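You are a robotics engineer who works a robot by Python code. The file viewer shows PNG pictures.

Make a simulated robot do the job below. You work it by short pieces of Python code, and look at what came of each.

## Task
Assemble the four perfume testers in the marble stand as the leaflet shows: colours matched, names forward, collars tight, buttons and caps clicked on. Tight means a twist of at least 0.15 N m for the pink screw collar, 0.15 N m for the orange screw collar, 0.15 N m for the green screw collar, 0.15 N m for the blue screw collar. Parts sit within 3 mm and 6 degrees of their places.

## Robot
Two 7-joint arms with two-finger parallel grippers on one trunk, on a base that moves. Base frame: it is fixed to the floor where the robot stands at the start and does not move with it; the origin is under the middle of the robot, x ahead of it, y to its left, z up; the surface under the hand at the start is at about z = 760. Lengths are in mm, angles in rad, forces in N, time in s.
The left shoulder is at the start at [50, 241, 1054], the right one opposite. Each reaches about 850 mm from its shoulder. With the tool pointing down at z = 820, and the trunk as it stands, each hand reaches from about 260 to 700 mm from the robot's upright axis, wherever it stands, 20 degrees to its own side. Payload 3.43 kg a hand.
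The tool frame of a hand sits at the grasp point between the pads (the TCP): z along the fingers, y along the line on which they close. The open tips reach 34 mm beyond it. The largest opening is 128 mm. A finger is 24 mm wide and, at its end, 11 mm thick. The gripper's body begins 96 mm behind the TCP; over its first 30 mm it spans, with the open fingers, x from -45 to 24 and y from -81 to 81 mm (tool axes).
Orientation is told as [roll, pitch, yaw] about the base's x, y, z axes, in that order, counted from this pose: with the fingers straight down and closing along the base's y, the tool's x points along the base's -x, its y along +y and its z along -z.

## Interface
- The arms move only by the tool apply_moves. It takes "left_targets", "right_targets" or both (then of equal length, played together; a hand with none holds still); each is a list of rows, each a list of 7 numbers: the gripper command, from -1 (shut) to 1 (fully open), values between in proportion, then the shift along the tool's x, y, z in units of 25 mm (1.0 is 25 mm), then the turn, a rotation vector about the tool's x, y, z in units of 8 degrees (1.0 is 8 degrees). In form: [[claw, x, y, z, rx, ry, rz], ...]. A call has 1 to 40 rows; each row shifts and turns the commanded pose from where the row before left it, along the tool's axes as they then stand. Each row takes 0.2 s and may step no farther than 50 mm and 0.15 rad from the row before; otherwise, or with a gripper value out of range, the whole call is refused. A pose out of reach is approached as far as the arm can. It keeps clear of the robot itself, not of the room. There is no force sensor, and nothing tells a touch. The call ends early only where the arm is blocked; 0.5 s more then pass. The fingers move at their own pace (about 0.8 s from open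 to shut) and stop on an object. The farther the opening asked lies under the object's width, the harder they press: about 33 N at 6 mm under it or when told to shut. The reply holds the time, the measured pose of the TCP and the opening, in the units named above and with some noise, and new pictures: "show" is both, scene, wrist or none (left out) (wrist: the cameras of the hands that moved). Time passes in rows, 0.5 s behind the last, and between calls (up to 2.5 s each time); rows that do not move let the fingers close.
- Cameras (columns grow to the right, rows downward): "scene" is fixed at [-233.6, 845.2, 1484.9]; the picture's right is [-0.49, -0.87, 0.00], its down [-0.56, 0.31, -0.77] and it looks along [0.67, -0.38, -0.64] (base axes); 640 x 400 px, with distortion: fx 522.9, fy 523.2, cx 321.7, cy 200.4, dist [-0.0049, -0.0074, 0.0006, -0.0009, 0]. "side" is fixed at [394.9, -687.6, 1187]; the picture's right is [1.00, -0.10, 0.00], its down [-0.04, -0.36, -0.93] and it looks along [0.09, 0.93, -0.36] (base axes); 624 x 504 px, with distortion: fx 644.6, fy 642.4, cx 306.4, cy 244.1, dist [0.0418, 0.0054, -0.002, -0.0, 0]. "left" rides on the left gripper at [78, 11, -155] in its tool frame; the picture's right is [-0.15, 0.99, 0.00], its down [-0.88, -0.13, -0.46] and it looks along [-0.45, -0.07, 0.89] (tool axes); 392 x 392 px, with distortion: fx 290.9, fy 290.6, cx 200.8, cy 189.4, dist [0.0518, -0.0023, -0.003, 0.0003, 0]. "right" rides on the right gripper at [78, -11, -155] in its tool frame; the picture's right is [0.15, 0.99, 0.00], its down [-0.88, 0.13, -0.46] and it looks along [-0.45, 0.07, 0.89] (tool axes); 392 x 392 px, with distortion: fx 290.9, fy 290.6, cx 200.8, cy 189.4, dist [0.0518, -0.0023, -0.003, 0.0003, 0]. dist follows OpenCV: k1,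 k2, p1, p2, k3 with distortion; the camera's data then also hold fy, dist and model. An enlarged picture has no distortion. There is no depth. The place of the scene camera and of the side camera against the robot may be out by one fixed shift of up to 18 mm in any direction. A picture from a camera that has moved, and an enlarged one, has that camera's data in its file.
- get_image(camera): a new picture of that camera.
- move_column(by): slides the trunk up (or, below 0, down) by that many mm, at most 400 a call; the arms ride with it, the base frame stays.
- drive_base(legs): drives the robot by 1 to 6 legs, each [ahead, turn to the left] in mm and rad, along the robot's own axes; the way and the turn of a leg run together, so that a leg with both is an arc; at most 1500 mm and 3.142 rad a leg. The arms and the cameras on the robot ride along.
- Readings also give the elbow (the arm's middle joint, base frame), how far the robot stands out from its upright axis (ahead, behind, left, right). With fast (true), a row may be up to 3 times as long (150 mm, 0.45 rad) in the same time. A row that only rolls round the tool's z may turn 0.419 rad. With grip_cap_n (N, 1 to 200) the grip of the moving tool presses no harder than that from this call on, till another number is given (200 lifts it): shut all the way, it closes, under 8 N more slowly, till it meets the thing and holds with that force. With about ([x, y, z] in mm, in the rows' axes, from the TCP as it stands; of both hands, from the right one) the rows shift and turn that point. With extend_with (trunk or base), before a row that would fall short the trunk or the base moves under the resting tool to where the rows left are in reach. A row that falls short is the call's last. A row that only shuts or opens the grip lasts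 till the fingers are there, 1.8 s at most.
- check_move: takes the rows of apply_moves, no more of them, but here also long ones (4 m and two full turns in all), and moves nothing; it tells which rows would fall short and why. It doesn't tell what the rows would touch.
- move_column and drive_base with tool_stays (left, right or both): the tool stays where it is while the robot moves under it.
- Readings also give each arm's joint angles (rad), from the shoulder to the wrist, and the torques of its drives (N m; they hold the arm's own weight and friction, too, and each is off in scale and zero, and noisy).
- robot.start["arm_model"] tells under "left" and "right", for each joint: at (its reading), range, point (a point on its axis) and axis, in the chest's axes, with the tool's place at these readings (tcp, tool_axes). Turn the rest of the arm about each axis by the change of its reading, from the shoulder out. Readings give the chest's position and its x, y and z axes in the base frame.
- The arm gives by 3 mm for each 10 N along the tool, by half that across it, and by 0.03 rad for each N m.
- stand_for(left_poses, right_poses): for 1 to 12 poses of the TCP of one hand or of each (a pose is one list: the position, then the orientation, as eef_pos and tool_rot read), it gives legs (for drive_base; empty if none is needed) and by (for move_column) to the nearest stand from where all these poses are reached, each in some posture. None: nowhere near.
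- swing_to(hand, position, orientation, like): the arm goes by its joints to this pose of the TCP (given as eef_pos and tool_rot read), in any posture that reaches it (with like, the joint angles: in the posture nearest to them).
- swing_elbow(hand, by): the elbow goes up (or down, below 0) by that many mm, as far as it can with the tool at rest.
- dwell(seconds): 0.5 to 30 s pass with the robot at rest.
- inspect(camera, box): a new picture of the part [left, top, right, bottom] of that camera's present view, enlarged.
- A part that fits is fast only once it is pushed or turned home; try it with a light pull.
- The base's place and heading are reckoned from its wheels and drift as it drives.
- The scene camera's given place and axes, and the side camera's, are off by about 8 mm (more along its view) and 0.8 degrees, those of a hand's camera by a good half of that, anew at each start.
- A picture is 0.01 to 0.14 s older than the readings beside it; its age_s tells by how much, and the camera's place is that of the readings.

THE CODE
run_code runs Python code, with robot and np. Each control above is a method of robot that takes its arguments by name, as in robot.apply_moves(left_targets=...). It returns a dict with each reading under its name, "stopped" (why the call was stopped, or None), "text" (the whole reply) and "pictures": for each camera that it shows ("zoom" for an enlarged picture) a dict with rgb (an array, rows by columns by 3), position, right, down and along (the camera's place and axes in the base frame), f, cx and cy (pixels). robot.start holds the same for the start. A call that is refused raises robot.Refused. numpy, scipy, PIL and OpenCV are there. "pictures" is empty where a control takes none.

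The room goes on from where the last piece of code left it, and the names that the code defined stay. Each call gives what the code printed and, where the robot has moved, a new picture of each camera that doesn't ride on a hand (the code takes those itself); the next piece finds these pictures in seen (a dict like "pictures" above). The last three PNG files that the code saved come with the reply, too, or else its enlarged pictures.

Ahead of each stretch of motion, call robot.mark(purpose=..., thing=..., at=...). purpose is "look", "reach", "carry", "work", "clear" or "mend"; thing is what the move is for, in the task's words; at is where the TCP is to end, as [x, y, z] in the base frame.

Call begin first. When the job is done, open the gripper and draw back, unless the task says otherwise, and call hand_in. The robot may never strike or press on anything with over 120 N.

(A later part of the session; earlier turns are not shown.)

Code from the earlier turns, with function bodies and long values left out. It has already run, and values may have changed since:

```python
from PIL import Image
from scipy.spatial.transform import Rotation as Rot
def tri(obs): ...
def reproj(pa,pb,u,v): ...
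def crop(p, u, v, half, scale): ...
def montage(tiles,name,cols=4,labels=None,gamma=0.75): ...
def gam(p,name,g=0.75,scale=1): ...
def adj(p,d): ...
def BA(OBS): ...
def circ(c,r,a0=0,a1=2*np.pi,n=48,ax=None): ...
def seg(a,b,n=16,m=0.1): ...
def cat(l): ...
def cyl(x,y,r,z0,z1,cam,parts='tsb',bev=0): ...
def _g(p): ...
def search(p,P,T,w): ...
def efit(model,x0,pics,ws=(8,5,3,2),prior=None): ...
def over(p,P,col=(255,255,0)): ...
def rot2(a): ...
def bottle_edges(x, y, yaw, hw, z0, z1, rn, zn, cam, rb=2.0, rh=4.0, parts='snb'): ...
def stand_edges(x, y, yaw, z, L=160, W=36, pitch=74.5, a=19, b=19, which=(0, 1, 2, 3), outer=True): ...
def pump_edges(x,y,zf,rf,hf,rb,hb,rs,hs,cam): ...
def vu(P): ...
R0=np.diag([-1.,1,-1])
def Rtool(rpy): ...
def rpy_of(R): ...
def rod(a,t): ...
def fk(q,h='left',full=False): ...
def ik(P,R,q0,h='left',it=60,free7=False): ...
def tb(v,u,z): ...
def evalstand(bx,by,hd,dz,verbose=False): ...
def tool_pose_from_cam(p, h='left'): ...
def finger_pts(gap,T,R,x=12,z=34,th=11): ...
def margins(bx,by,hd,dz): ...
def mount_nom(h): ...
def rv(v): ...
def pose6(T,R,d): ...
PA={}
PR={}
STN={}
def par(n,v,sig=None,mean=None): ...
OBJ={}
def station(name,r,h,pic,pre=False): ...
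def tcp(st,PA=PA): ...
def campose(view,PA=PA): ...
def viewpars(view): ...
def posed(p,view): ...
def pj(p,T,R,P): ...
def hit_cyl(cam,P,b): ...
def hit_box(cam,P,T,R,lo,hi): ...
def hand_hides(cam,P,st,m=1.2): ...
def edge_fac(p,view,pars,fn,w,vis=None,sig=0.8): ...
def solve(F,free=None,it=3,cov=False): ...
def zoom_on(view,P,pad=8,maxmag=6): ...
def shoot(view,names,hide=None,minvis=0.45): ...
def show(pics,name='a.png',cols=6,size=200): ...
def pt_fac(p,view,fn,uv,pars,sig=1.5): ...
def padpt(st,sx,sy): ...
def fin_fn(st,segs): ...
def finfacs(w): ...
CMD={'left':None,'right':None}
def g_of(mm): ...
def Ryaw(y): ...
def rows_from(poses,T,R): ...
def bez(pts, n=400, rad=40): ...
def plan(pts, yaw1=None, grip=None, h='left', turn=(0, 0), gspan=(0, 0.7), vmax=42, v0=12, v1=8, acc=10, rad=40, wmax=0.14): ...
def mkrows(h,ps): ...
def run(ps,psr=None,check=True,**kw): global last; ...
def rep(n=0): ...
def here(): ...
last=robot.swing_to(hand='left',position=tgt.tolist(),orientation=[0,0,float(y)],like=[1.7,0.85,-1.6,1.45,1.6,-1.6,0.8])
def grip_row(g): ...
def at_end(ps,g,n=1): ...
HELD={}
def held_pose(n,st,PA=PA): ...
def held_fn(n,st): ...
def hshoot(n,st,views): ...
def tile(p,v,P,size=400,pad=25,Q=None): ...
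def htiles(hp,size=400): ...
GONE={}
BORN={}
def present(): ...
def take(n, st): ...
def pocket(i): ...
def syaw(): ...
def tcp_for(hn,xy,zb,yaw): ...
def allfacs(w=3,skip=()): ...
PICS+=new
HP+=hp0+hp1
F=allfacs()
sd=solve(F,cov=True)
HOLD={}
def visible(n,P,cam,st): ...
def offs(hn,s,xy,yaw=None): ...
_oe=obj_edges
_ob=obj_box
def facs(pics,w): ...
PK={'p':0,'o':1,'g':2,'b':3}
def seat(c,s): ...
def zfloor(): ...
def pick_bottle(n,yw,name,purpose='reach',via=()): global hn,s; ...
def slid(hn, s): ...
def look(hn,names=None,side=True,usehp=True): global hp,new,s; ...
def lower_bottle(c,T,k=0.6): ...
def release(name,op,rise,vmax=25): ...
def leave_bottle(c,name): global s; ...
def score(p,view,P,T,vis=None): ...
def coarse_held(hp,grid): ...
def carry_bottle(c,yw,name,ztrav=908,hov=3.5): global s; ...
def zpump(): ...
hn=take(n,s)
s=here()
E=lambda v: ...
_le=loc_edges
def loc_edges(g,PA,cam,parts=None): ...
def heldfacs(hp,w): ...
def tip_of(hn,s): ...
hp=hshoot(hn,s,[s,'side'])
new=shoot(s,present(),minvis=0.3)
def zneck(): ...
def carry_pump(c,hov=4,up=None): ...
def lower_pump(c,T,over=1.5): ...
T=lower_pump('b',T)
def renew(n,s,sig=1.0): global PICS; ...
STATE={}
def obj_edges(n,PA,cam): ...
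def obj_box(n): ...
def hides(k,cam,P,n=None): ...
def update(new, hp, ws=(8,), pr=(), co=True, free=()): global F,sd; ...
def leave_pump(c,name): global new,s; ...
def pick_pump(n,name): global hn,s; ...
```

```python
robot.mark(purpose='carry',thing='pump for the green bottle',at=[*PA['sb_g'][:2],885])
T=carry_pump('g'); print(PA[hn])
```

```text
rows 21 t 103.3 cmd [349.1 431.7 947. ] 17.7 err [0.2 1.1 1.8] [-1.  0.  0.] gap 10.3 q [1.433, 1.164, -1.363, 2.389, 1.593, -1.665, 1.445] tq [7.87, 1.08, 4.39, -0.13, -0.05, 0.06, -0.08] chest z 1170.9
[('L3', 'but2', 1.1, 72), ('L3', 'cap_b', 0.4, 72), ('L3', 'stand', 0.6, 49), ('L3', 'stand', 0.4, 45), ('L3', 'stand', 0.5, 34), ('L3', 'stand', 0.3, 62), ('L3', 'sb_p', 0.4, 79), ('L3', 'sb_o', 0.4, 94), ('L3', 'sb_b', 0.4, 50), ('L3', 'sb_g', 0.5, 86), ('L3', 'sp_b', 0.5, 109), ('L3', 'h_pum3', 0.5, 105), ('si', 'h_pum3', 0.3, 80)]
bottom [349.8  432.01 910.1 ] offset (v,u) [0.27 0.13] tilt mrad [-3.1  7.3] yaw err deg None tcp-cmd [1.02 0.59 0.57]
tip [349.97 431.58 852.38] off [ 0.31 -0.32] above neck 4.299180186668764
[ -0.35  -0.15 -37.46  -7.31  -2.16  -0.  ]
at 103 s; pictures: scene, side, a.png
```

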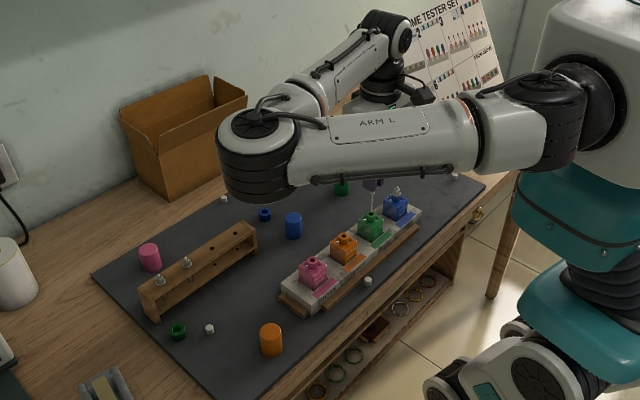

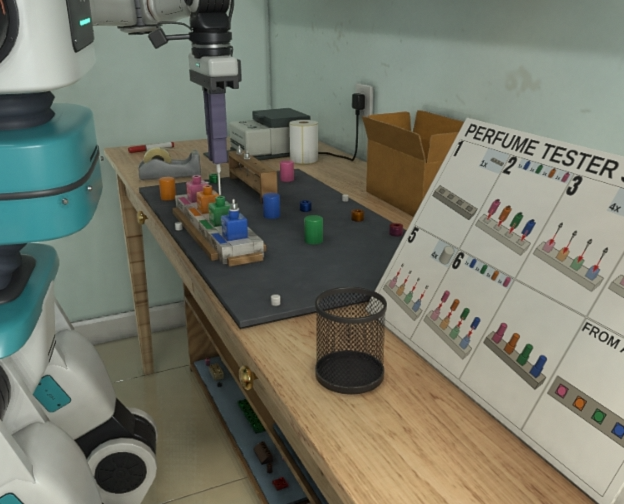

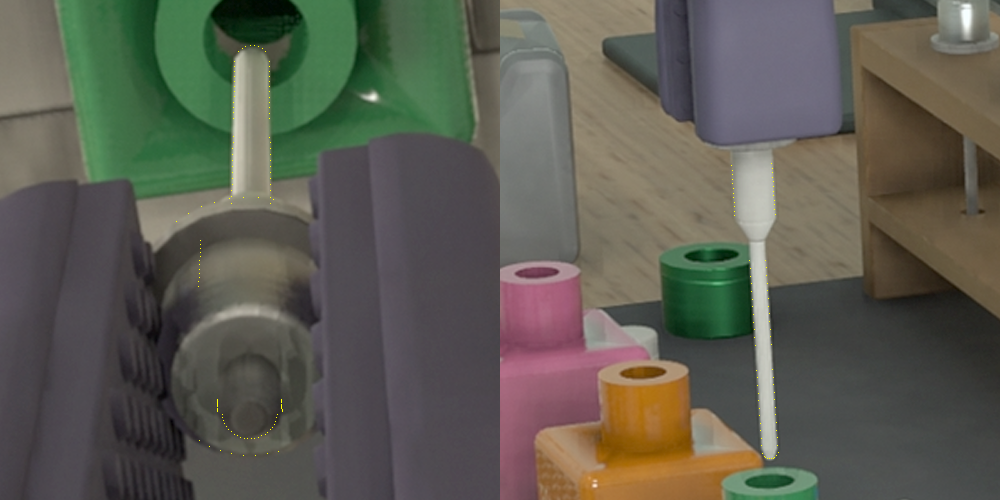

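```python
T=lower_pump('g',T,0.3)
```

```text
rows 12 t 106.0 cmd [349.  431.6 884.7] 17.7 err [0.9 0.7 0.9] [-1.  0.  0.] gap 10.3 q [1.283, 1.162, -1.457, 2.377, 1.384, -1.548, 1.435] tq [8.12, 1.48, 4.29, 1.24, -0.02, 0.03, -0.01] chest z 1170.9
[('L3', 'but2', 1.1, 72), ('L3', 'cap_b', 0.4, 32), ('L3', 'stand', 0.5, 45), ('L3', 'stand', 0.9, 31), ('L3', 'stand', 0.4, 58), ('L3', 'sb_o', 0.4, 96), ('L3', 'sb_b', 0.4, 49), ('L3', 'sp_b', 0.5, 105)]
bottom [349.61 431.36 848.06] offset (v,u) [-0.1  -0.43] tilt mrad [-3.8  6.8] yaw err deg None tcp-cmd [0.95 0.07 0.85]
flange above neck -0.01908524764382946
at 106 s; pictures: scene, side, a.png
```

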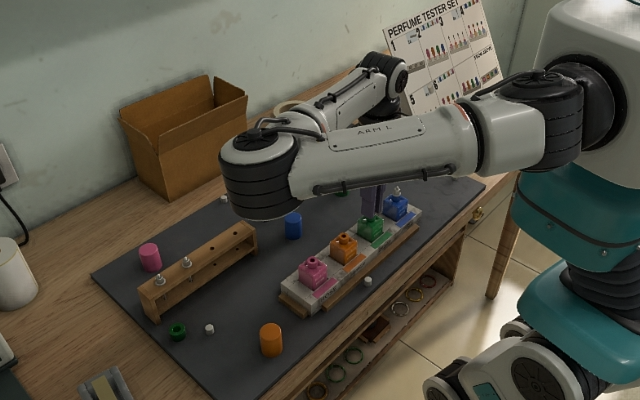

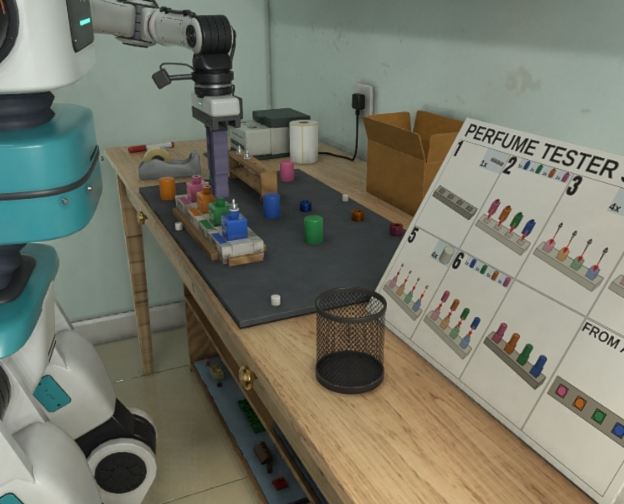

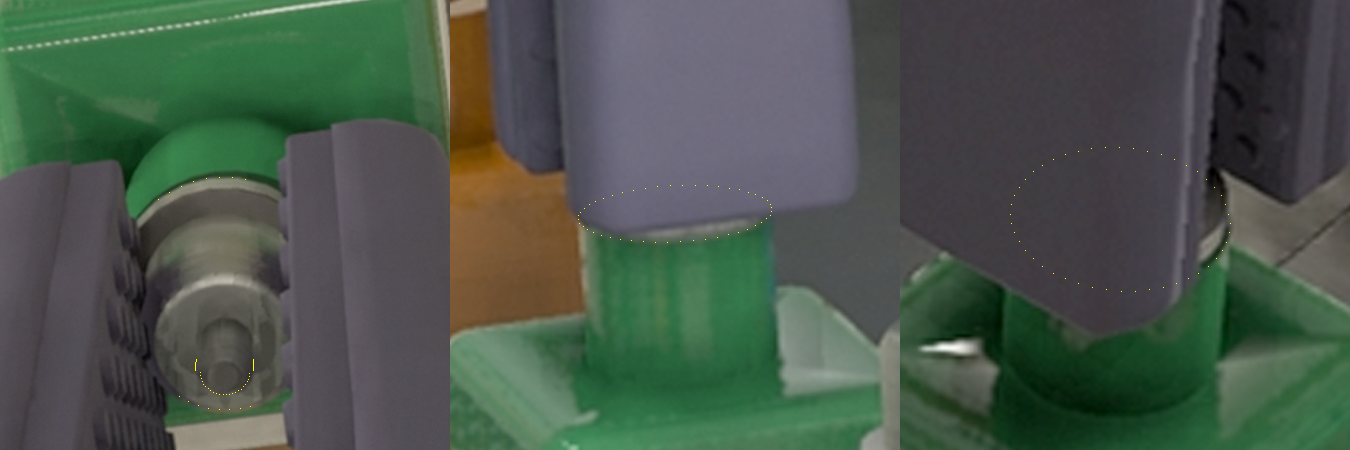

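```python
leave_pump('g','pump in the green bottle')
pick_pump('pum2','pump for the orange bottle')
assert 9<last['left_finger_gap']<12.5
robot.mark(purpose='carry',thing='pump for the orange bottle',at=[*PA['sb_o'][:2],885])
T=carry_pump('o'); print(PA[hn])
```

```text
rows 4 t 107.7 cmd [349.  431.6 918.7] 17.7 err [1.1 1.2 0.6] [-3.  0.  0.] gap 29.5 q [1.351, 1.168, -1.389, 2.391, 1.496, -1.616, 1.44] tq [8.63, 1.63, 4.66, 0.73, 0.08, -0.1, -0.03] chest z 1170.9
[('L3', 'but2', 1.0, 72), ('L3', 'cap_b', 0.6, 23), ('L3', 'stand', 0.6, 56), ('L3', 'stand', 0.5, 41), ('L3', 'stand', 0.8, 34), ('L3', 'stand', 0.4, 54), ('L3', 'sb_p', 0.2, 18), ('L3', 'sb_o', 0.4, 94), ('L3', 'sb_b', 0.4, 50), ('L3', 'sb_g', 0.7, 59), ('L3', 'sp_b', 0.6, 109), ('L3', 'sp_g', 0.7, 118), ('si', 'sp_g', 0.4, 116), ('si', 'sb_g', 0.4, 43)]
sp_g [350.17 432.25   0.03] [0.06 0.06 0.1 ]
sb_g [349.45 431.76   5.7 ] [0.07 0.05 0.12]
bottle in pocket [ 0.58 -0.33] pump on bottle [0.84 0.25]
rows 18 t 112.0 cmd [405.5 761.5 873.9] 17.7 err [1.5 0.8 0.9] [-1.  0. -1.] gap 10.4 q [1.18, 1.471, -1.326, 1.471, 1.548, -1.422, 0.222] tq [7.79, 4.74, 5.61, 0.08, 0.02, -0.03, -0.03] chest z 1170.9
[('L3', 'but3', 1.3, 67), ('L3', 'col_g', 0.9, 95), ('L3', 'pum1', 0.6, 113)]
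pump in hand [ -0.02   0.27 -36.71]
rows 20 t 116.3 cmd [324.2 505.3 946.5] 17.7 err [ 1.  -0.6  1.5] [0. 2. 0.] gap 10.4 q [1.216, 1.475, -1.145, 2.414, 1.604, -1.644, 1.157] tq [5.4, 2.19, 4.17, -0.01, -0.07, 0.06, -0.03] chest z 1170.9
[('L3', 'but2', 0.9, 72), ('L3', 'cap_g', 0.4, 56), ('L3', 'stand', 0.5, 60), ('L3', 'stand', 0.5, 40), ('L3', 'stand', 0.4, 56), ('L3', 'stand', 0.4, 56), ('L3', 'sb_p', 0.4, 90), ('L3', 'sb_o', 0.6, 89), ('L3', 'sb_b', 0.5, 58), ('L3', 'sb_g', 0.5, 51), ('L3', 'sp_b', 0.5, 110), ('L3', 'sp_g', 0.6, 112), ('L3', 'h_pum2', 0.5, 107), ('si', 'h_pum2', 0.5, 78)]
bottom [325.   505.2  910.66] offset (v,u) [-0.1  -0.31] tilt mrad [-1.7 -0.4] yaw err deg None tcp-cmd [ 0.75 -0.04  0.94]
tip [325.1  505.22 852.94] off [ 0.   -0.32] above neck 4.860130286271215
[  0.09  -0.09 -36.79   0.11  -4.22   0.  ]
at 116 s; pictures: scene, side, b.png, a.png
```

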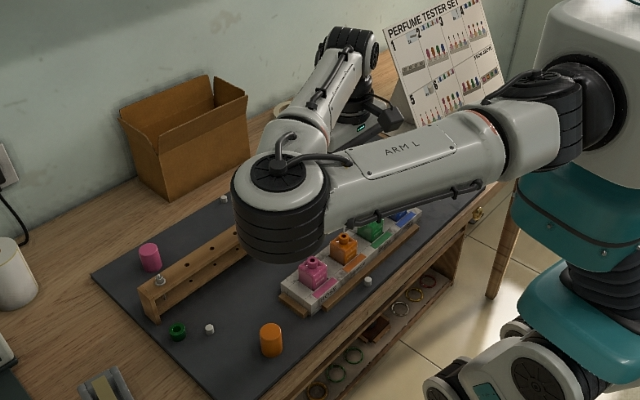

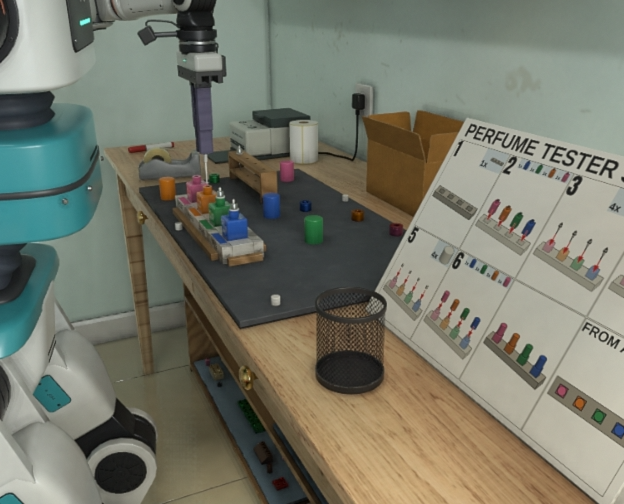

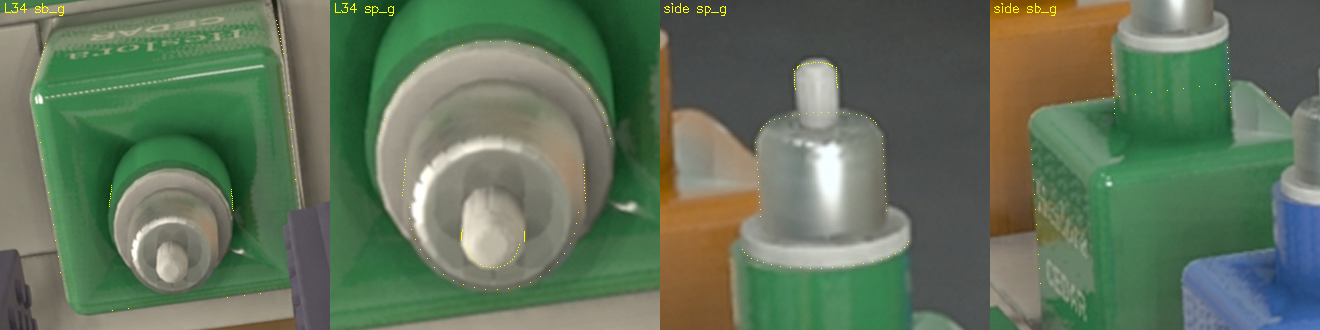

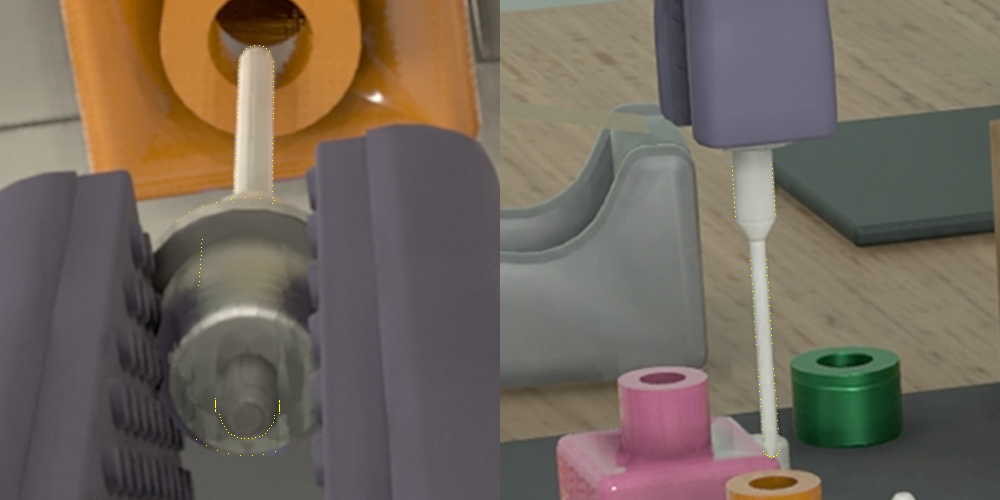

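```python
T=lower_pump('o',T,0.3)
assert abs(T[2]-zneck())<1
leave_pump('o','pump in the orange bottle')
pick_pump('pum1','pump for the pink bottle')
assert 9<last['left_finger_gap']<12.5
robot.mark(purpose='carry',thing='pump for the pink bottle',at=[*PA['sb_p'][:2],885])
T=carry_pump('p'); print(PA[hn])
```

```text
rows 12 t 119.0 cmd [324.2 505.6 883.6] 17.7 err [1.7 0.3 1.7] [0. 1. 0.] gap 10.4 q [1.065, 1.464, -1.253, 2.396, 1.4, -1.484, 1.155] tq [5.17, 3.55, 3.69, 1.06, 0.07, 0.06, 0.02] chest z 1170.9
[('L3', 'but2', 1.2, 72), ('L3', 'stand', 0.5, 60), ('L3', 'stand', 0.6, 29), ('L3', 'stand', 0.5, 59), ('L3', 'stand', 0.6, 66), ('L3', 'sb_p', 0.4, 93), ('L3', 'sb_b', 0.5, 29), ('L3', 'sb_g', 0.6, 48), ('L3', 'sp_g', 0.6, 111)]
bottom [325.57 505.74 848.  ] offset (v,u) [0.61 0.03] tilt mrad [-3.  -1.4] yaw err deg None tcp-cmd [1.28 0.24 1.16]
flange above neck -0.07939569638347166
rows 4 t 120.5 cmd [324.2 505.6 917.6] 17.7 err [0.2 0.8 0.4] [0. 1. 0.] gap 29.5 q [1.129, 1.48, -1.182, 2.416, 1.506, -1.566, 1.152] tq [5.61, 2.86, 4.22, 0.18, 0.01, -0.06, -0.03] chest z 1170.9
[('L3', 'but2', 1.1, 72), ('L3', 'cap_b', 0.4, 36), ('L3', 'cap_g', 0.4, 25), ('L3', 'stand', 0.5, 56), ('L3', 'stand', 0.4, 41), ('L3', 'stand', 0.5, 56), ('L3', 'stand', 0.4, 59), ('L3', 'sb_p', 0.3, 89), ('L3', 'sb_o', 0.4, 65), ('L3', 'sb_b', 0.5, 56), ('L3', 'sb_g', 0.5, 49), ('L3', 'sp_b', 0.5, 87), ('L3', 'sp_g', 0.6, 113), ('L3', 'sp_o', 0.7, 108), ('si', 'sp_o', 0.4, 116), ('si', 'sb_o', 0.2, 45)]
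sp_o [325.52 505.61  -0.05] [0.07 0.06 0.1 ]
sb_o [324.98 505.49   5.98] [0.06 0.05 0.1 ]
bottle in pocket [-0.32 -0.57] pump on bottle [ 0.54 -0.05]
rows 17 t 124.7 cmd [389.8 811.1 873.9] 17.7 err [ 1.6 -0.3  1.7] [2. 1. 0.] gap 10.7 q [1.168, 1.482, -1.314, 1.319, 1.571, -1.422, 0.056] tq [7.47, 4.01, 5.47, 0.75, 0.46, 0.0, -0.02] chest z 1170.9
[('L3', 'but3', 1.0, 72), ('L3', 'col_g', 0.9, 96)]
pump in hand [ -0.29   0.66 -37.88]
rows 20 t 129.0 cmd [301.4 580.9 947.7] 17.7 err [2.4 1.7 1.4] [ 0.  2. -2.] gap 10.7 q [1.271, 1.749, -1.241, 2.339, 1.634, -1.56, 0.822] tq [3.34, 3.23, 4.66, -0.22, -0.03, 0.03, -0.07] chest z 1171.0
[('L4', 'but2', 0.8, 72), ('L4', 'but3', 0.5, 72), ('L4', 'cap_g', 0.5, 59), ('L4', 'cap_o', 0.6, 72), ('L4', 'col_g', 0.6, 51), ('L4', 'stand', 0.5, 43), ('L4', 'stand', 0.4, 59), ('L4', 'stand', 0.4, 63), ('L4', 'sb_p', 0.7, 77), ('L4', 'sb_o', 0.5, 53), ('L4', 'sb_g', 0.7, 50), ('L4', 'sp_g', 0.5, 112), ('L4', 'sp_o', 0.5, 117), ('L4', 'h_pum1', 0.8, 86), ('si', 'h_pum1', 0.6, 79)]
bottom [302.33 580.77 910.76] offset (v,u) [ 0.32 -0.34] tilt mrad [3.7 4. ] yaw err deg None tcp-cmd [1.52 0.43 0.73]
tip [302.12 580.54 853.04] off [ 0.05 -0.5 ] above neck 4.959605125910798
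[ -0.61  -0.32 -37.65  -1.92   1.73   0.  ]
at 129 s; pictures: scene, side, b.png, a.png
```

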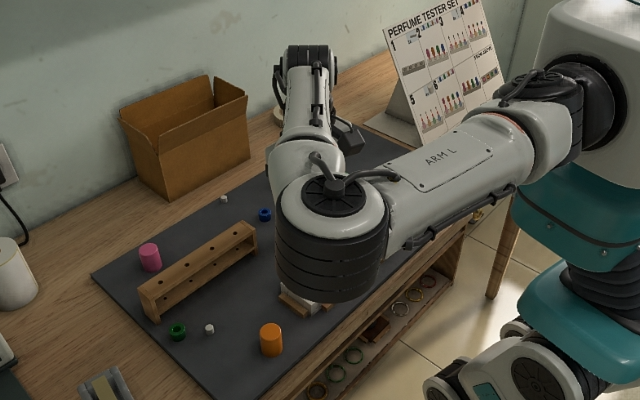

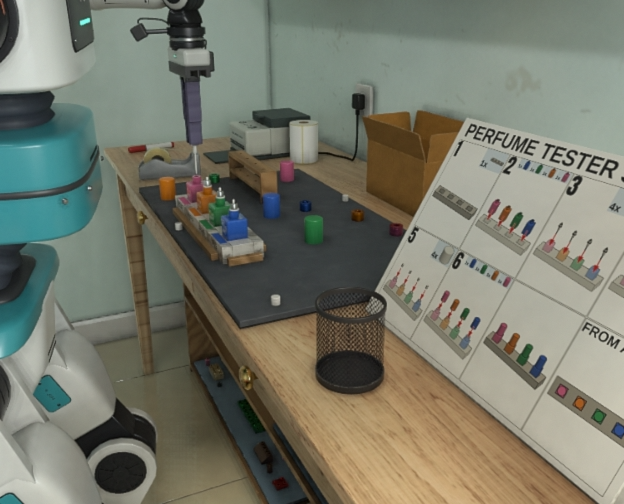

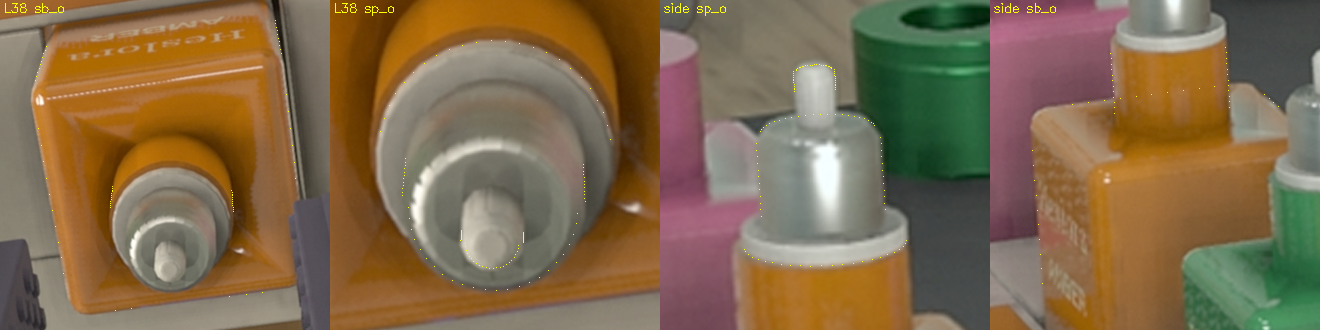

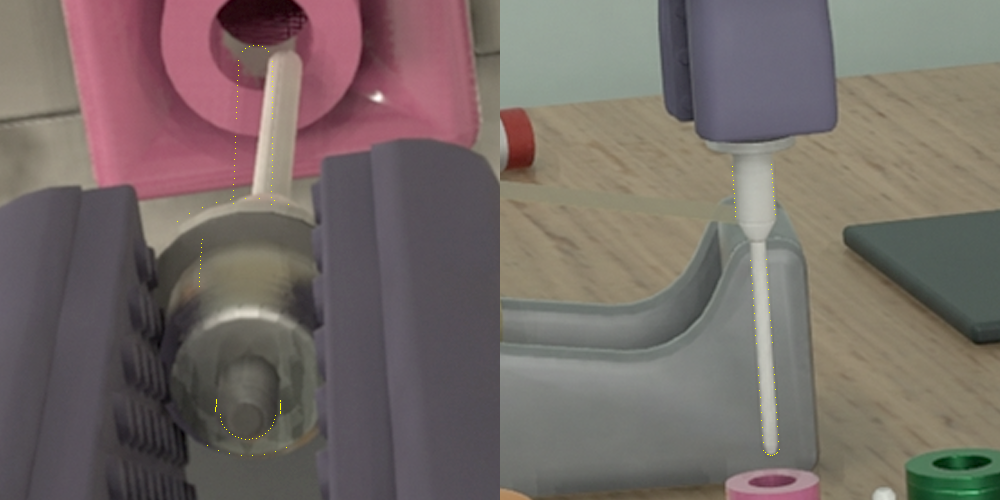

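```python
PR[hn][1][3]=60
print(coarse_held(hp[:1],{3:np.arange(-60,61,3.),4:np.arange(-18,19,6.),1:[0,0.3,0.6]}))
update(new,hp,co=False,pr=[hn]); tp=tip_of(hn,s); T,U=offs(hn,s,PA['sb_p'][:2]); print('tip',tp,'off',rot2(-syaw())@(tp[:2]-PA['sb_p'][:2]),'above neck',tp[2]-zneck())
montage(htiles(hp,500),'a.png',2)
```

```text
[ 0.   0.6  0.  39.   6.   0. ]
[('L4', 'but2', 0.8, 72), ('L4', 'but3', 0.5, 72), ('L4', 'cap_g', 0.5, 59), ('L4', 'cap_o', 0.6, 72), ('L4', 'col_g', 0.6, 51), ('L4', 'stand', 0.5, 42), ('L4', 'stand', 0.4, 59), ('L4', 'stand', 0.4, 64), ('L4', 'sb_p', 0.7, 79), ('L4', 'sb_o', 0.4, 53), ('L4', 'sb_g', 0.7, 56), ('L4', 'sp_g', 0.5, 110), ('L4', 'sp_o', 0.5, 117), ('L4', 'h_pum1', 0.5, 99), ('si', 'h_pum1', 0.6, 91)]
h_pum1 [ -0.36   0.14 -37.98  33.23  -2.7   -0.  ] [0.08 0.04 0.22 1.41 2.73 3.  ]
bottom [302.42 581.27 910.42] offset (v,u) [0.55 0.11] tilt mrad [ 10.  -30.9] yaw err deg None tcp-cmd [1.5  0.42 0.72]
tip [301.84 583.05 852.73] off [0.55 1.98] above neck 4.649652314772197
at 129 s; pictures: a.png
```

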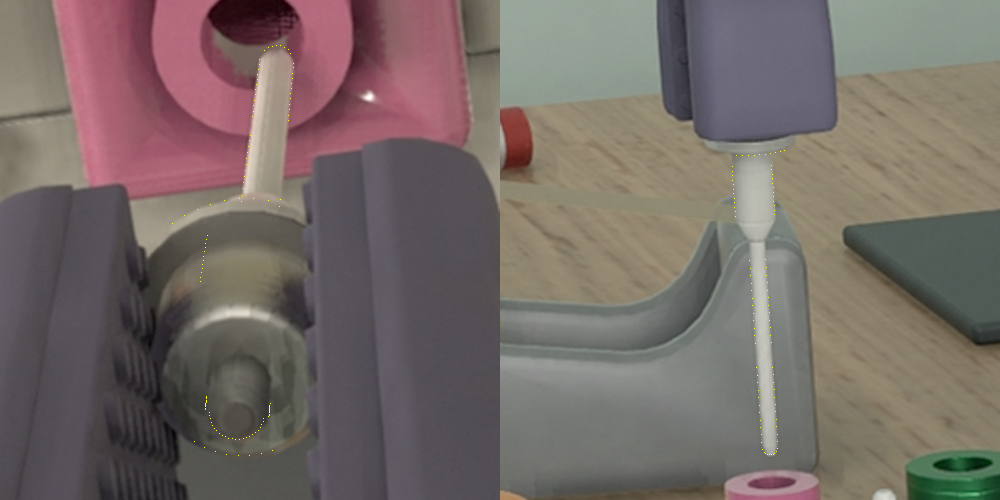

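```python
c='p'; T0=CMD['left'][0]; ctr=PA['sb_p'][:2]; dz=zneck()-0.2-T[2]
d1=0.85*(ctr-tp[:2]); d2=ctr-T[:2]+0.15*(T[:2]-tp[:2])-[0.1,0]
ps=plan([T0+[*d1,-3],T0+[*(0.35*d1+0.65*d2),dz+23]],vmax=10,v0=4,v1=7,acc=3,rad=2)
keep=CMD['left']; CMD['left']=(ps[-1][0],ps[-1][1]); ps+=plan([T0+[*d2,dz]],vmax=4.5,v0=7,v1=3,acc=1.5); CMD['left']=keep
run(ps); look(hn,usehp=False); T,U=offs(hn,s,ctr); print('flange above neck',T[2]-zneck())
Q=np.array([T+[0,0,12],T-[0,0,14],T+[12,0,0],T-[12,0,0]]); p2=zoom_on('side',Q); E=circ([*ctr,zneck()],8.5)[0]
montage(htiles(hp[:1],450)+[tile(p2,'side',E,450,Q=Q)],'a.png',2)
```

```text
rows 12 t 131.7 cmd [300.9 580.3 885.1] 17.7 err [2.  0.2 0.9] [ 0.  2. -2.] gap 10.7 q [1.143, 1.726, -1.368, 2.328, 1.466, -1.367, 0.843] tq [3.47, 3.95, 4.38, 0.52, 0.04, 0.01, -0.03] chest z 1171.0
[('L4', 'but2', 0.8, 72), ('L4', 'but3', 0.6, 49), ('L4', 'cap_o', 0.6, 66), ('L4', 'stand', 0.4, 37), ('L4', 'stand', 0.4, 58), ('L4', 'stand', 0.5, 79), ('L4', 'sb_o', 0.4, 54), ('L4', 'sb_g', 0.8, 30), ('L4', 'sp_o', 0.6, 110)]
bottom [302.01 580.36 848.29] offset (v,u) [-0.11 -0.63] tilt mrad [ 10.2 -31.8] yaw err deg None tcp-cmd [1.61 0.02 1.13]
flange above neck 0.21282763288468232
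at 132 s; pictures: scene, side, a.png
```

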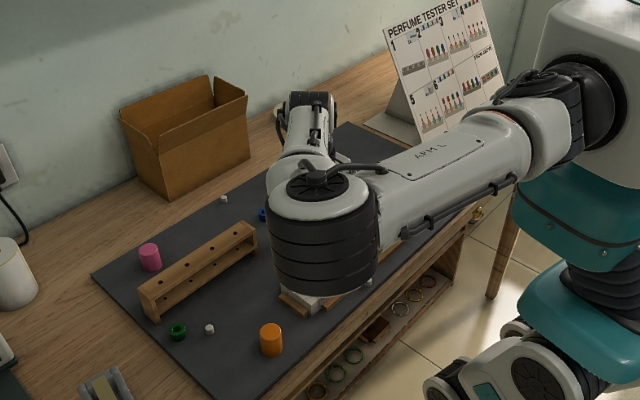

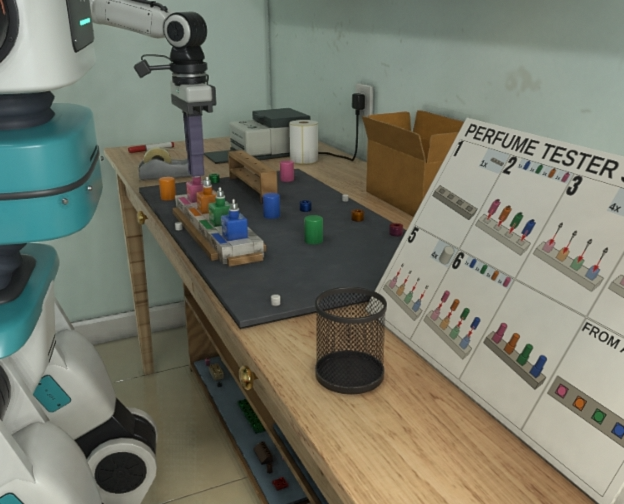

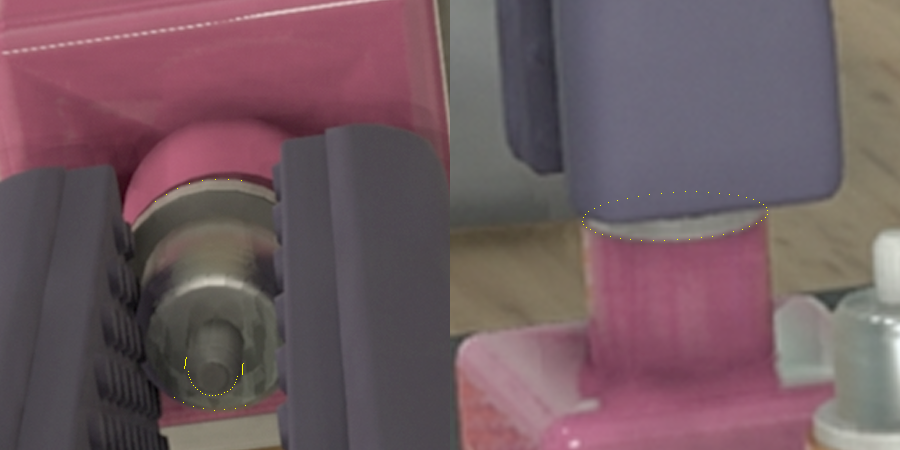

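```python
leave_pump('p','pump in the pink bottle')
def pick_small(n,name,yw,op,tip,via,turn=(0,60),bias=(0.9,0.2),rad=30,close=True):
    global s,hn,new,hp
    tgt=np.r_[PA[n][:2]-bias,PA['zm'][0]+tip+34-0.7]
    ps=plan([*via(tgt),tgt],yw,g_of(op),turn=turn,gspan=(0,0.5),rad=rad,v0=16,v1=4)
    robot.mark(purpose='reach',thing=name,at=tgt.tolist())
    run(at_end(ps,-1,4) if close else ps)
    if close: gripped(n)
def gripped(n):
    global s,hn,new,hp
    s=here(); hn=take(n,s); HOLD[s]=hn
    new=shoot(s,present(),minvis=0.3); update(new,[]); T,R=tcp(s); x=(R@R0).T@(np.r_[PA[n][:2],PA['zm'][0]]-T); print('in hand',x); par(hn,[x[0],0,x[2],0,0,0],[1,0.15,0.6,20,20,1])
    hp=hshoot(hn,s,[s,'side']); update(new,hp[:1],pr=[hn]); montage(htiles(hp,450),'a.png',2)
T0=CMD['left'][0]
pick_small('col_g','green collar',syaw(),42,4.5,lambda t:[[*t[:2],T0[2]-12]],rad=40)
```

```text
rows 4 t 133.4 cmd [300.9 580.3 919.1] 17.7 err [-0.3 -0.7  1. ] [ 0.  2. -2.] gap 29.7 q [1.192, 1.749, -1.283, 2.347, 1.559, -1.464, 0.833] tq [3.93, 3.11, 4.66, -0.12, 0.04, -0.12, 0.03] chest z 1171.0
[('L4', 'but2', 0.8, 72), ('L4', 'but3', 0.5, 72), ('L4', 'cap_g', 0.3, 37), ('L4', 'cap_o', 0.6, 72), ('L4', 'stand', 0.4, 45), ('L4', 'stand', 0.4, 53), ('L4', 'stand', 0.5, 66), ('L4', 'sb_p', 0.6, 65), ('L4', 'sb_o', 0.5, 52), ('L4', 'sb_g', 0.7, 52), ('L4', 'sp_g', 0.5, 112), ('L4', 'sp_o', 0.6, 113), ('L4', 'sp_p', 0.6, 113), ('si', 'sp_p', 0.5, 113), ('si', 'sb_p', 0.3, 39)]
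sp_p [301.99 580.28   0.03] [0.07 0.06 0.11]
sb_p [301.87 580.89   5.91] [0.07 0.05 0.12]
bottle in pocket [0.57 0.35] pump on bottle [-0.08 -0.61]
rows 16 t 137.3 cmd [327.7 813.4 808.4] 17.7 err [-1.2  2.5  0.4] [ 0.  2. -2.] gap 22.6 q [1.028, 1.613, -1.464, 1.421, 1.665, -1.145, 0.012] tq [5.48, 7.19, 5.17, -0.58, 0.03, -0.04, 0.0] chest z 1169.5
[('L4', 'but3', 0.8, 72)]
in hand [  0.9   -1.98 -37.77]
[('L4', 'but3', 0.8, 72), ('L4', 'h_col_g', 0.5, 54)]
h_col_g [  1.01  -0.05 -37.19  -0.38  -5.19   0.  ] [0.15 0.1  0.39 6.81 6.18 1.  ]
at 137 s; pictures: scene, side, b.png, a.png
```

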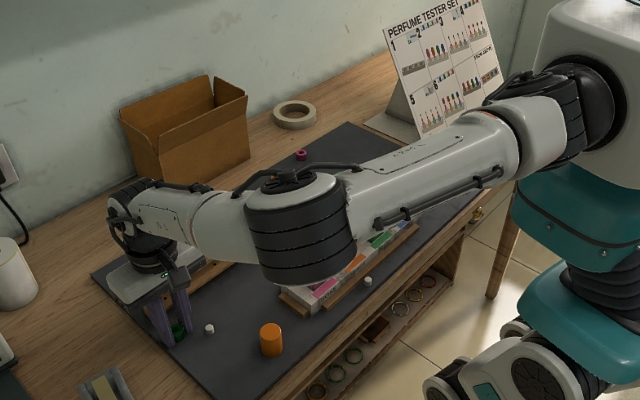

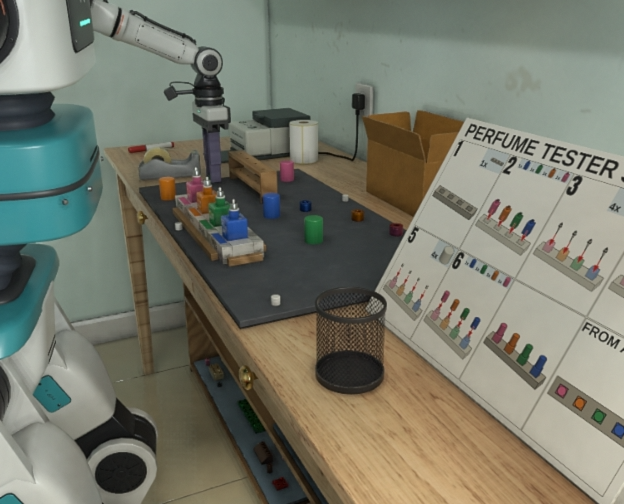

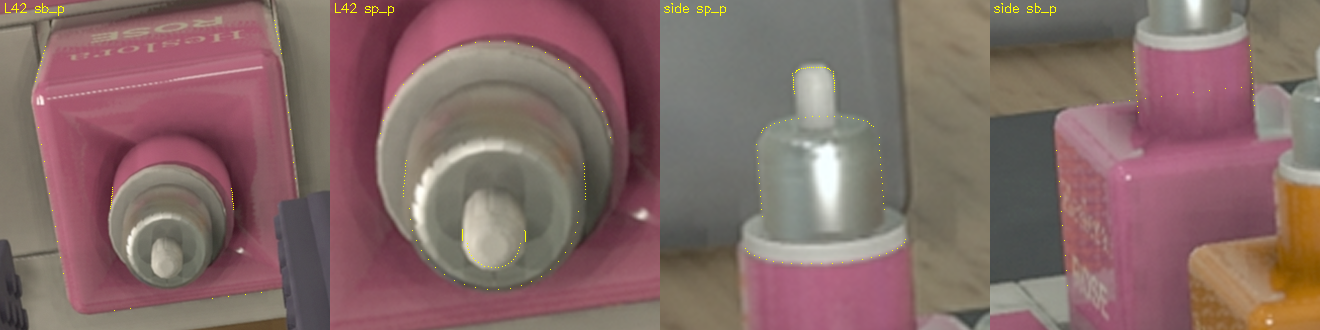

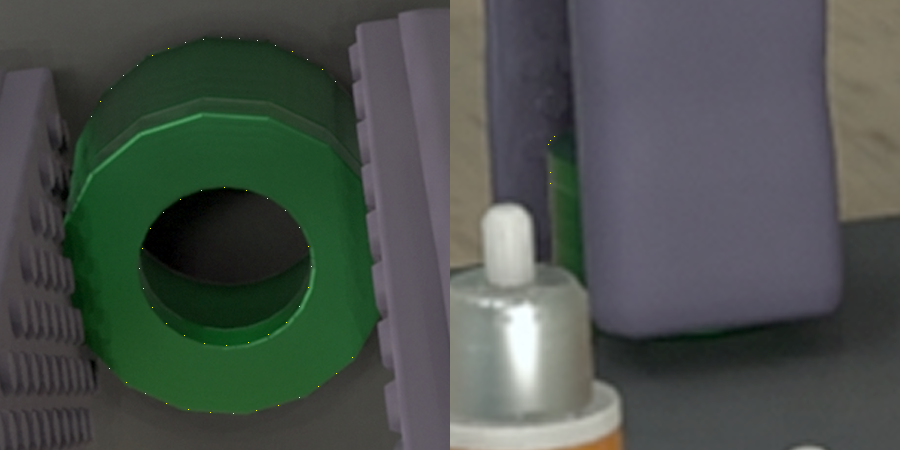

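```python
def carry_small(c,yw,zb,ztrav,name,xy=None,bias=(0.9,0.2),turn=(25,30),via=None,rad=22):
    global T,U
    xy=PA['sb_'+c][:2] if xy is None else xy
    tgt=tcp_for(hn,xy-bias,zb-0.6,yw); T0=CMD['left'][0]; zt=ztrav-PA[hn][2]
    robot.mark(purpose='carry',thing=name,at=tgt.tolist())
    run(plan([[*T0[:2],zt]]+([] if via is None else [[*v,zt] for v in via])+[[*tgt[:2],zt],tgt],yw,turn=turn,rad=rad,v0=5,acc=6,v1=3))
    look(hn); T,U=offs(hn,s,xy); print(PA[hn],'above neck',T[2]-zneck())
    montage(htiles(hp,500),'a.png',2)
carry_small('g',np.radians(100),zneck()+4,886,'green collar',turn=(70,35))
```

```text
rows 22 t 141.9 cmd [348.7 430.6 888.7] 100.0 err [0.  0.7 1.2] [0. 5. 3.] gap 22.6 q [1.204, 1.157, -1.36, 2.384, 1.379, -1.585, 2.873] tq [7.77, 1.41, 4.14, 0.89, -0.08, 0.09, 0.0] chest z 1171.8
[('L4', 'but2', 0.6, 72), ('L4', 'cap_b', 0.6, 36), ('L4', 'col_b', 0.7, 94), ('L4', 'stand', 0.5, 35), ('L4', 'stand', 0.3, 65), ('L4', 'sb_o', 0.7, 29), ('L4', 'sb_b', 0.7, 59), ('L4', 'sp_b', 0.8, 110), ('L4', 'h_col_g', 0.6, 53), ('si', 'h_col_g', 0.5, 53)]
bottom [348.88 430.69 852.42] offset (v,u) [-0.86 -0.84] tilt mrad [-4.7 10.7] yaw err deg None tcp-cmd [ 0.21 -0.49  1.05]
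[  0.8   -0.04 -37.29  -0.94   6.37  -0.  ] above neck 4.34258955203893
at 142 s; pictures: scene, side, a.png
```

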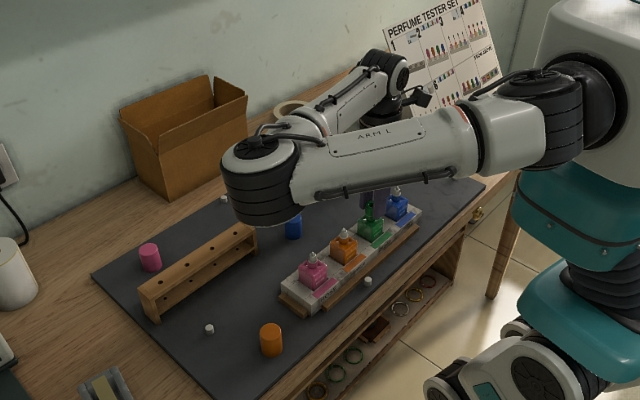

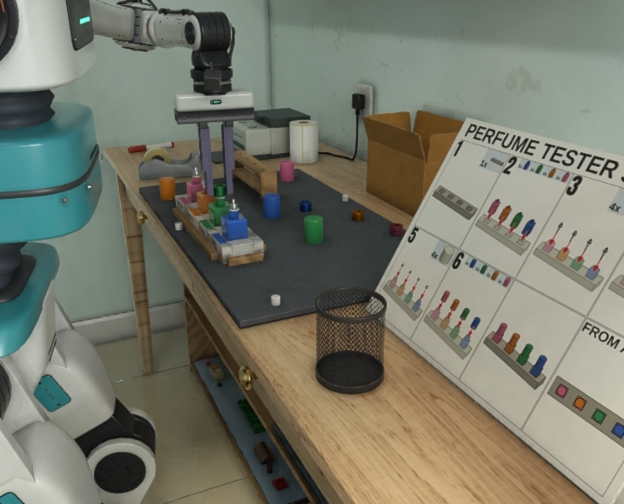

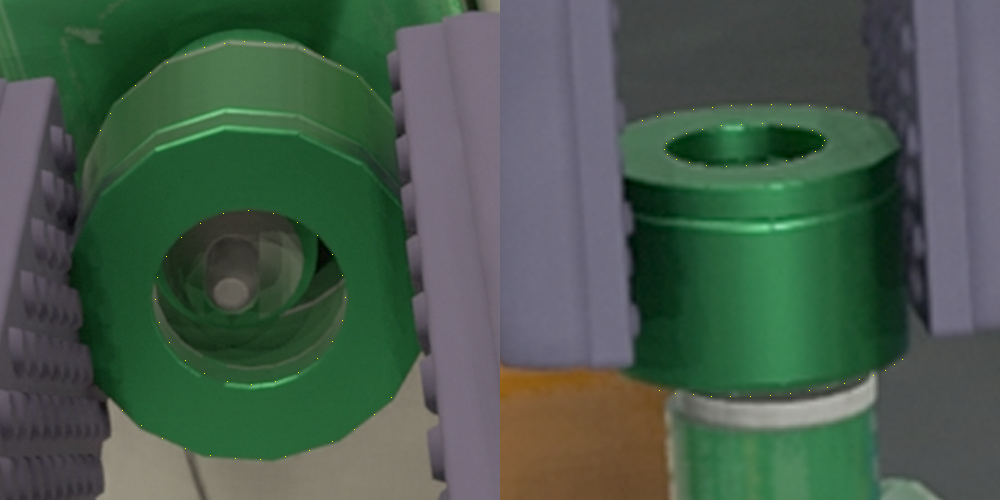

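```python
def goto_rel(c,dzn,xy=None,k=0.85,vmax=2.5,first=1.2,side=True,fit=False):
    global T,U
    xy=PA['sb_'+c][:2] if xy is None else xy
    T0=CMD['left'][0]; d=k*(xy-T[:2]); dz=zneck()+dzn-T[2]
    pts=[T0+[*d,-first],T0+[*d,dz]] if abs(dz)>first+0.5 and first>0 else [T0+[*d,dz]]
    run(plan(pts,vmax=vmax,v0=2.5,v1=2.5,acc=1.0,rad=0.5))
    look(hn,usehp=fit); T,U=offs(hn,s,PA['sb_'+c][:2]); print('above neck',T[2]-zneck())
    montage(htiles(hp,500),'a.png',2)
goto_rel('g',-2.0,PA['sb_g'][:2]*0.7+PA['sp_g'][:2]*0.3)
```

```text
rows 4 t 143.2 cmd [349.3 431.6 882.3] 100.0 err [-0.5  0.5  5.6] [-3. -1.  2.] gap 22.6 q [1.196, 1.157, -1.361, 2.379, 1.368, -1.581, 2.866] tq [5.92, 1.5, 2.19, 0.27, -0.03, 0.33, 0.05] chest z 1171.9
[('L4', 'but2', 0.7, 72), ('L4', 'cap_b', 0.6, 37), ('L4', 'col_b', 0.7, 94), ('L4', 'stand', 0.5, 36), ('L4', 'stand', 0.4, 58), ('L4', 'sb_o', 0.7, 29), ('L4', 'sb_b', 0.8, 61), ('L4', 'sp_b', 1.0, 107)]
bottom [349.43 432.41 849.82] offset (v,u) [0.18 0.62] tilt mrad [-6.5  6.8] yaw err deg None tcp-cmd [0.03 0.05 4.79]
above neck 1.7402068924632204
at 143 s; pictures: scene, side, a.png
```

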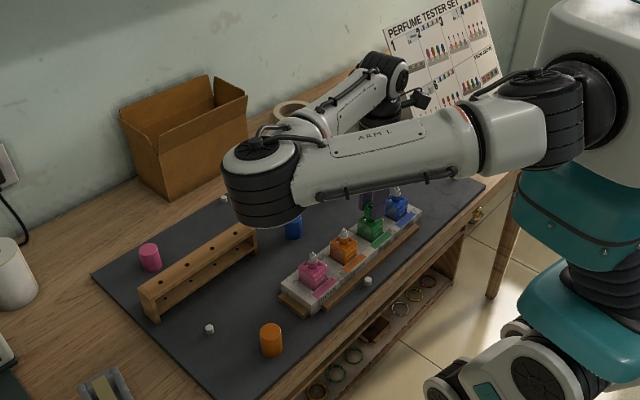

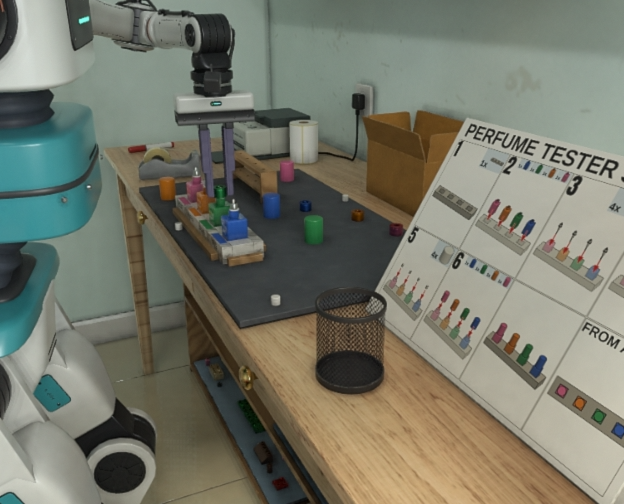

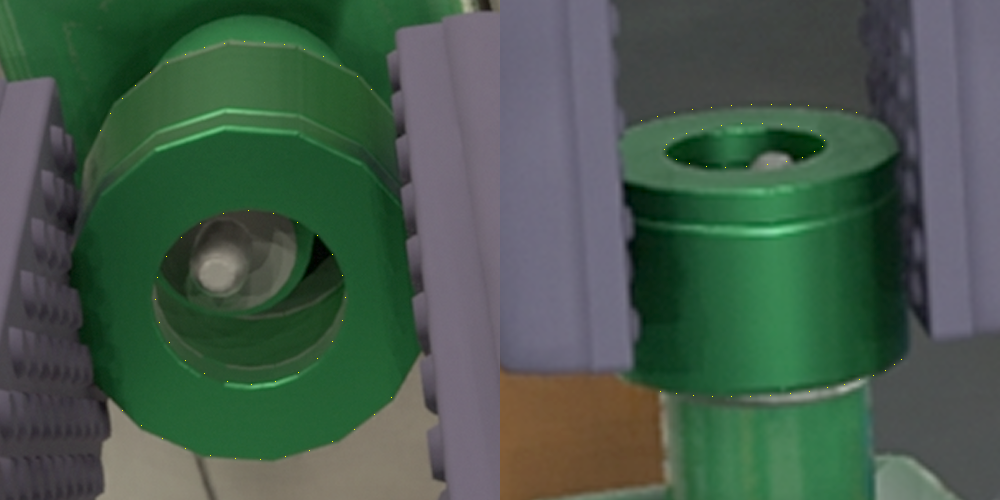

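```python
hq=[p for p in HP if p[2]==hn and p[1]=='L43'][0]; p=hq[0]; Th,Uh=held_pose(hn,'L43'); cam=campose('L43')[0]; a=np.arctan2(*(Th-cam)[1::-1])
tl=[]
for ri in (8.5,9.0,9.5): 
    E=circ(Th,ri,a-0.8,a+0.8,20)[0]; tl.append(tile(p,'L43',E,450,Q=circ(Th+[0,0,17],7)[0]))
Q=np.array([T+[0,0,19],T-[0,0,8],T+[13,0,0],T-[13,0,0]])
p2=zoom_on('side',Q); p3=zoom_on('scene',Q); p1=zoom_on(s,Q)
E=np.vstack([circ([*PA['sb_g'][:2],zneck()],8.5)[0]])
tl+=[tile(p2,'side',E,450,Q=Q,pad=5),tile(p3,'scene',E,450,Q=Q,pad=5),tile(p1,s,circ([*PA['sp_g'][:2],zneck()+17.8],2)[0],450,Q=circ(T+[0,0,17],7)[0])]
montage(tl,'a.png',3,gamma=0.55)
print(PA['col'],PA['bot'])
```

```text
[12.21 17.51  6.42] [17.78 56.07  8.51 69.37  4.39]
at 143 s; pictures: a.png
```

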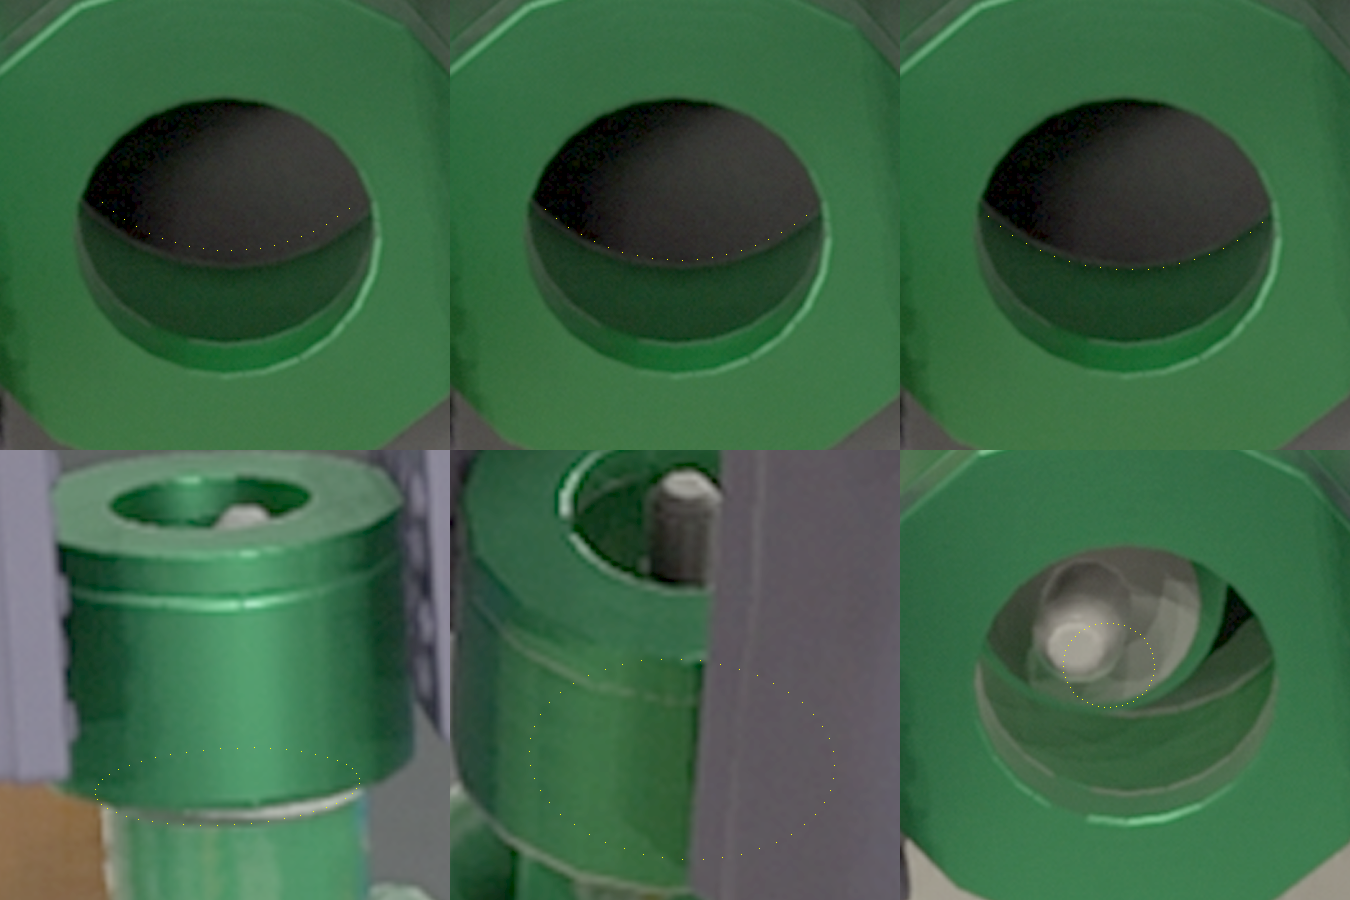

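```python
robot.mark(purpose='mend',thing='green collar',at=(CMD['left'][0]+[0,0,6]).tolist())
T0=CMD['left'][0]; run(plan([T0+[0.3,-0.1,6.3]],vmax=3,v0=3,v1=3,acc=1.5))
look(hn,usehp=False); T,U=offs(hn,s,PA['sb_g'][:2]); print('above neck',T[2]-zneck())
def closeup(c,name='a.png'):
    global pcs
    Q=np.array([T+[0,0,19],np.r_[T[:2],zneck()-10],T+[13,0,0],T-[13,0,0]])
    p2=zoom_on('side',Q); p3=zoom_on('scene',Q); p1=zoom_on(s,Q); pcs=(p1,p2,p3)
    xp=PA['sp_'+c]; E=lambda v:np.vstack([cyl(*PA['sb_'+c][:2],8.5,zneck()-13,zneck(),campose(v)[0],'s')[0],circ([*xp[:2],zneck()],7.9)[0],circ([*xp[:2],zneck()+17.8],1.2,n=16)[0],held_fn(hn,s)(PA,campose(v)[0])[0]])
    montage([tile(p2,'side',E('side'),450,Q=Q,pad=5),tile(p3,'scene',E('scene'),450,Q=Q,pad=5),tile(p1,s,E(s),450,Q=np.vstack([Q,circ(T,13)[0]]),pad=5)],name,3,gamma=0.55)
closeup('g')
```

```text
rows 3 t 144.0 cmd [349.6 431.5 888.6] 100.0 err [1.  0.7 0.6] [1. 0. 2.] gap 22.6 q [1.203, 1.152, -1.356, 2.374, 1.381, -1.592, 2.868] tq [8.82, 2.38, 4.64, 1.33, 0.07, -0.05, -0.03] chest z 1171.7
[('L4', 'but2', 0.6, 72), ('L4', 'cap_b', 0.6, 37), ('L4', 'col_b', 0.7, 94), ('L4', 'stand', 0.5, 37), ('L4', 'stand', 0.4, 65), ('L4', 'sb_o', 0.7, 30), ('L4', 'sb_b', 0.6, 61), ('L4', 'sp_b', 0.8, 104)]
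bottom [350.61 432.12 852.18] offset (v,u) [ 1.22 -0.01] tilt mrad [-1.   6.6] yaw err deg None tcp-cmd [ 1.12 -0.14  0.84]
above neck 4.099798675774537
at 144 s; pictures: scene, side, a.png
```

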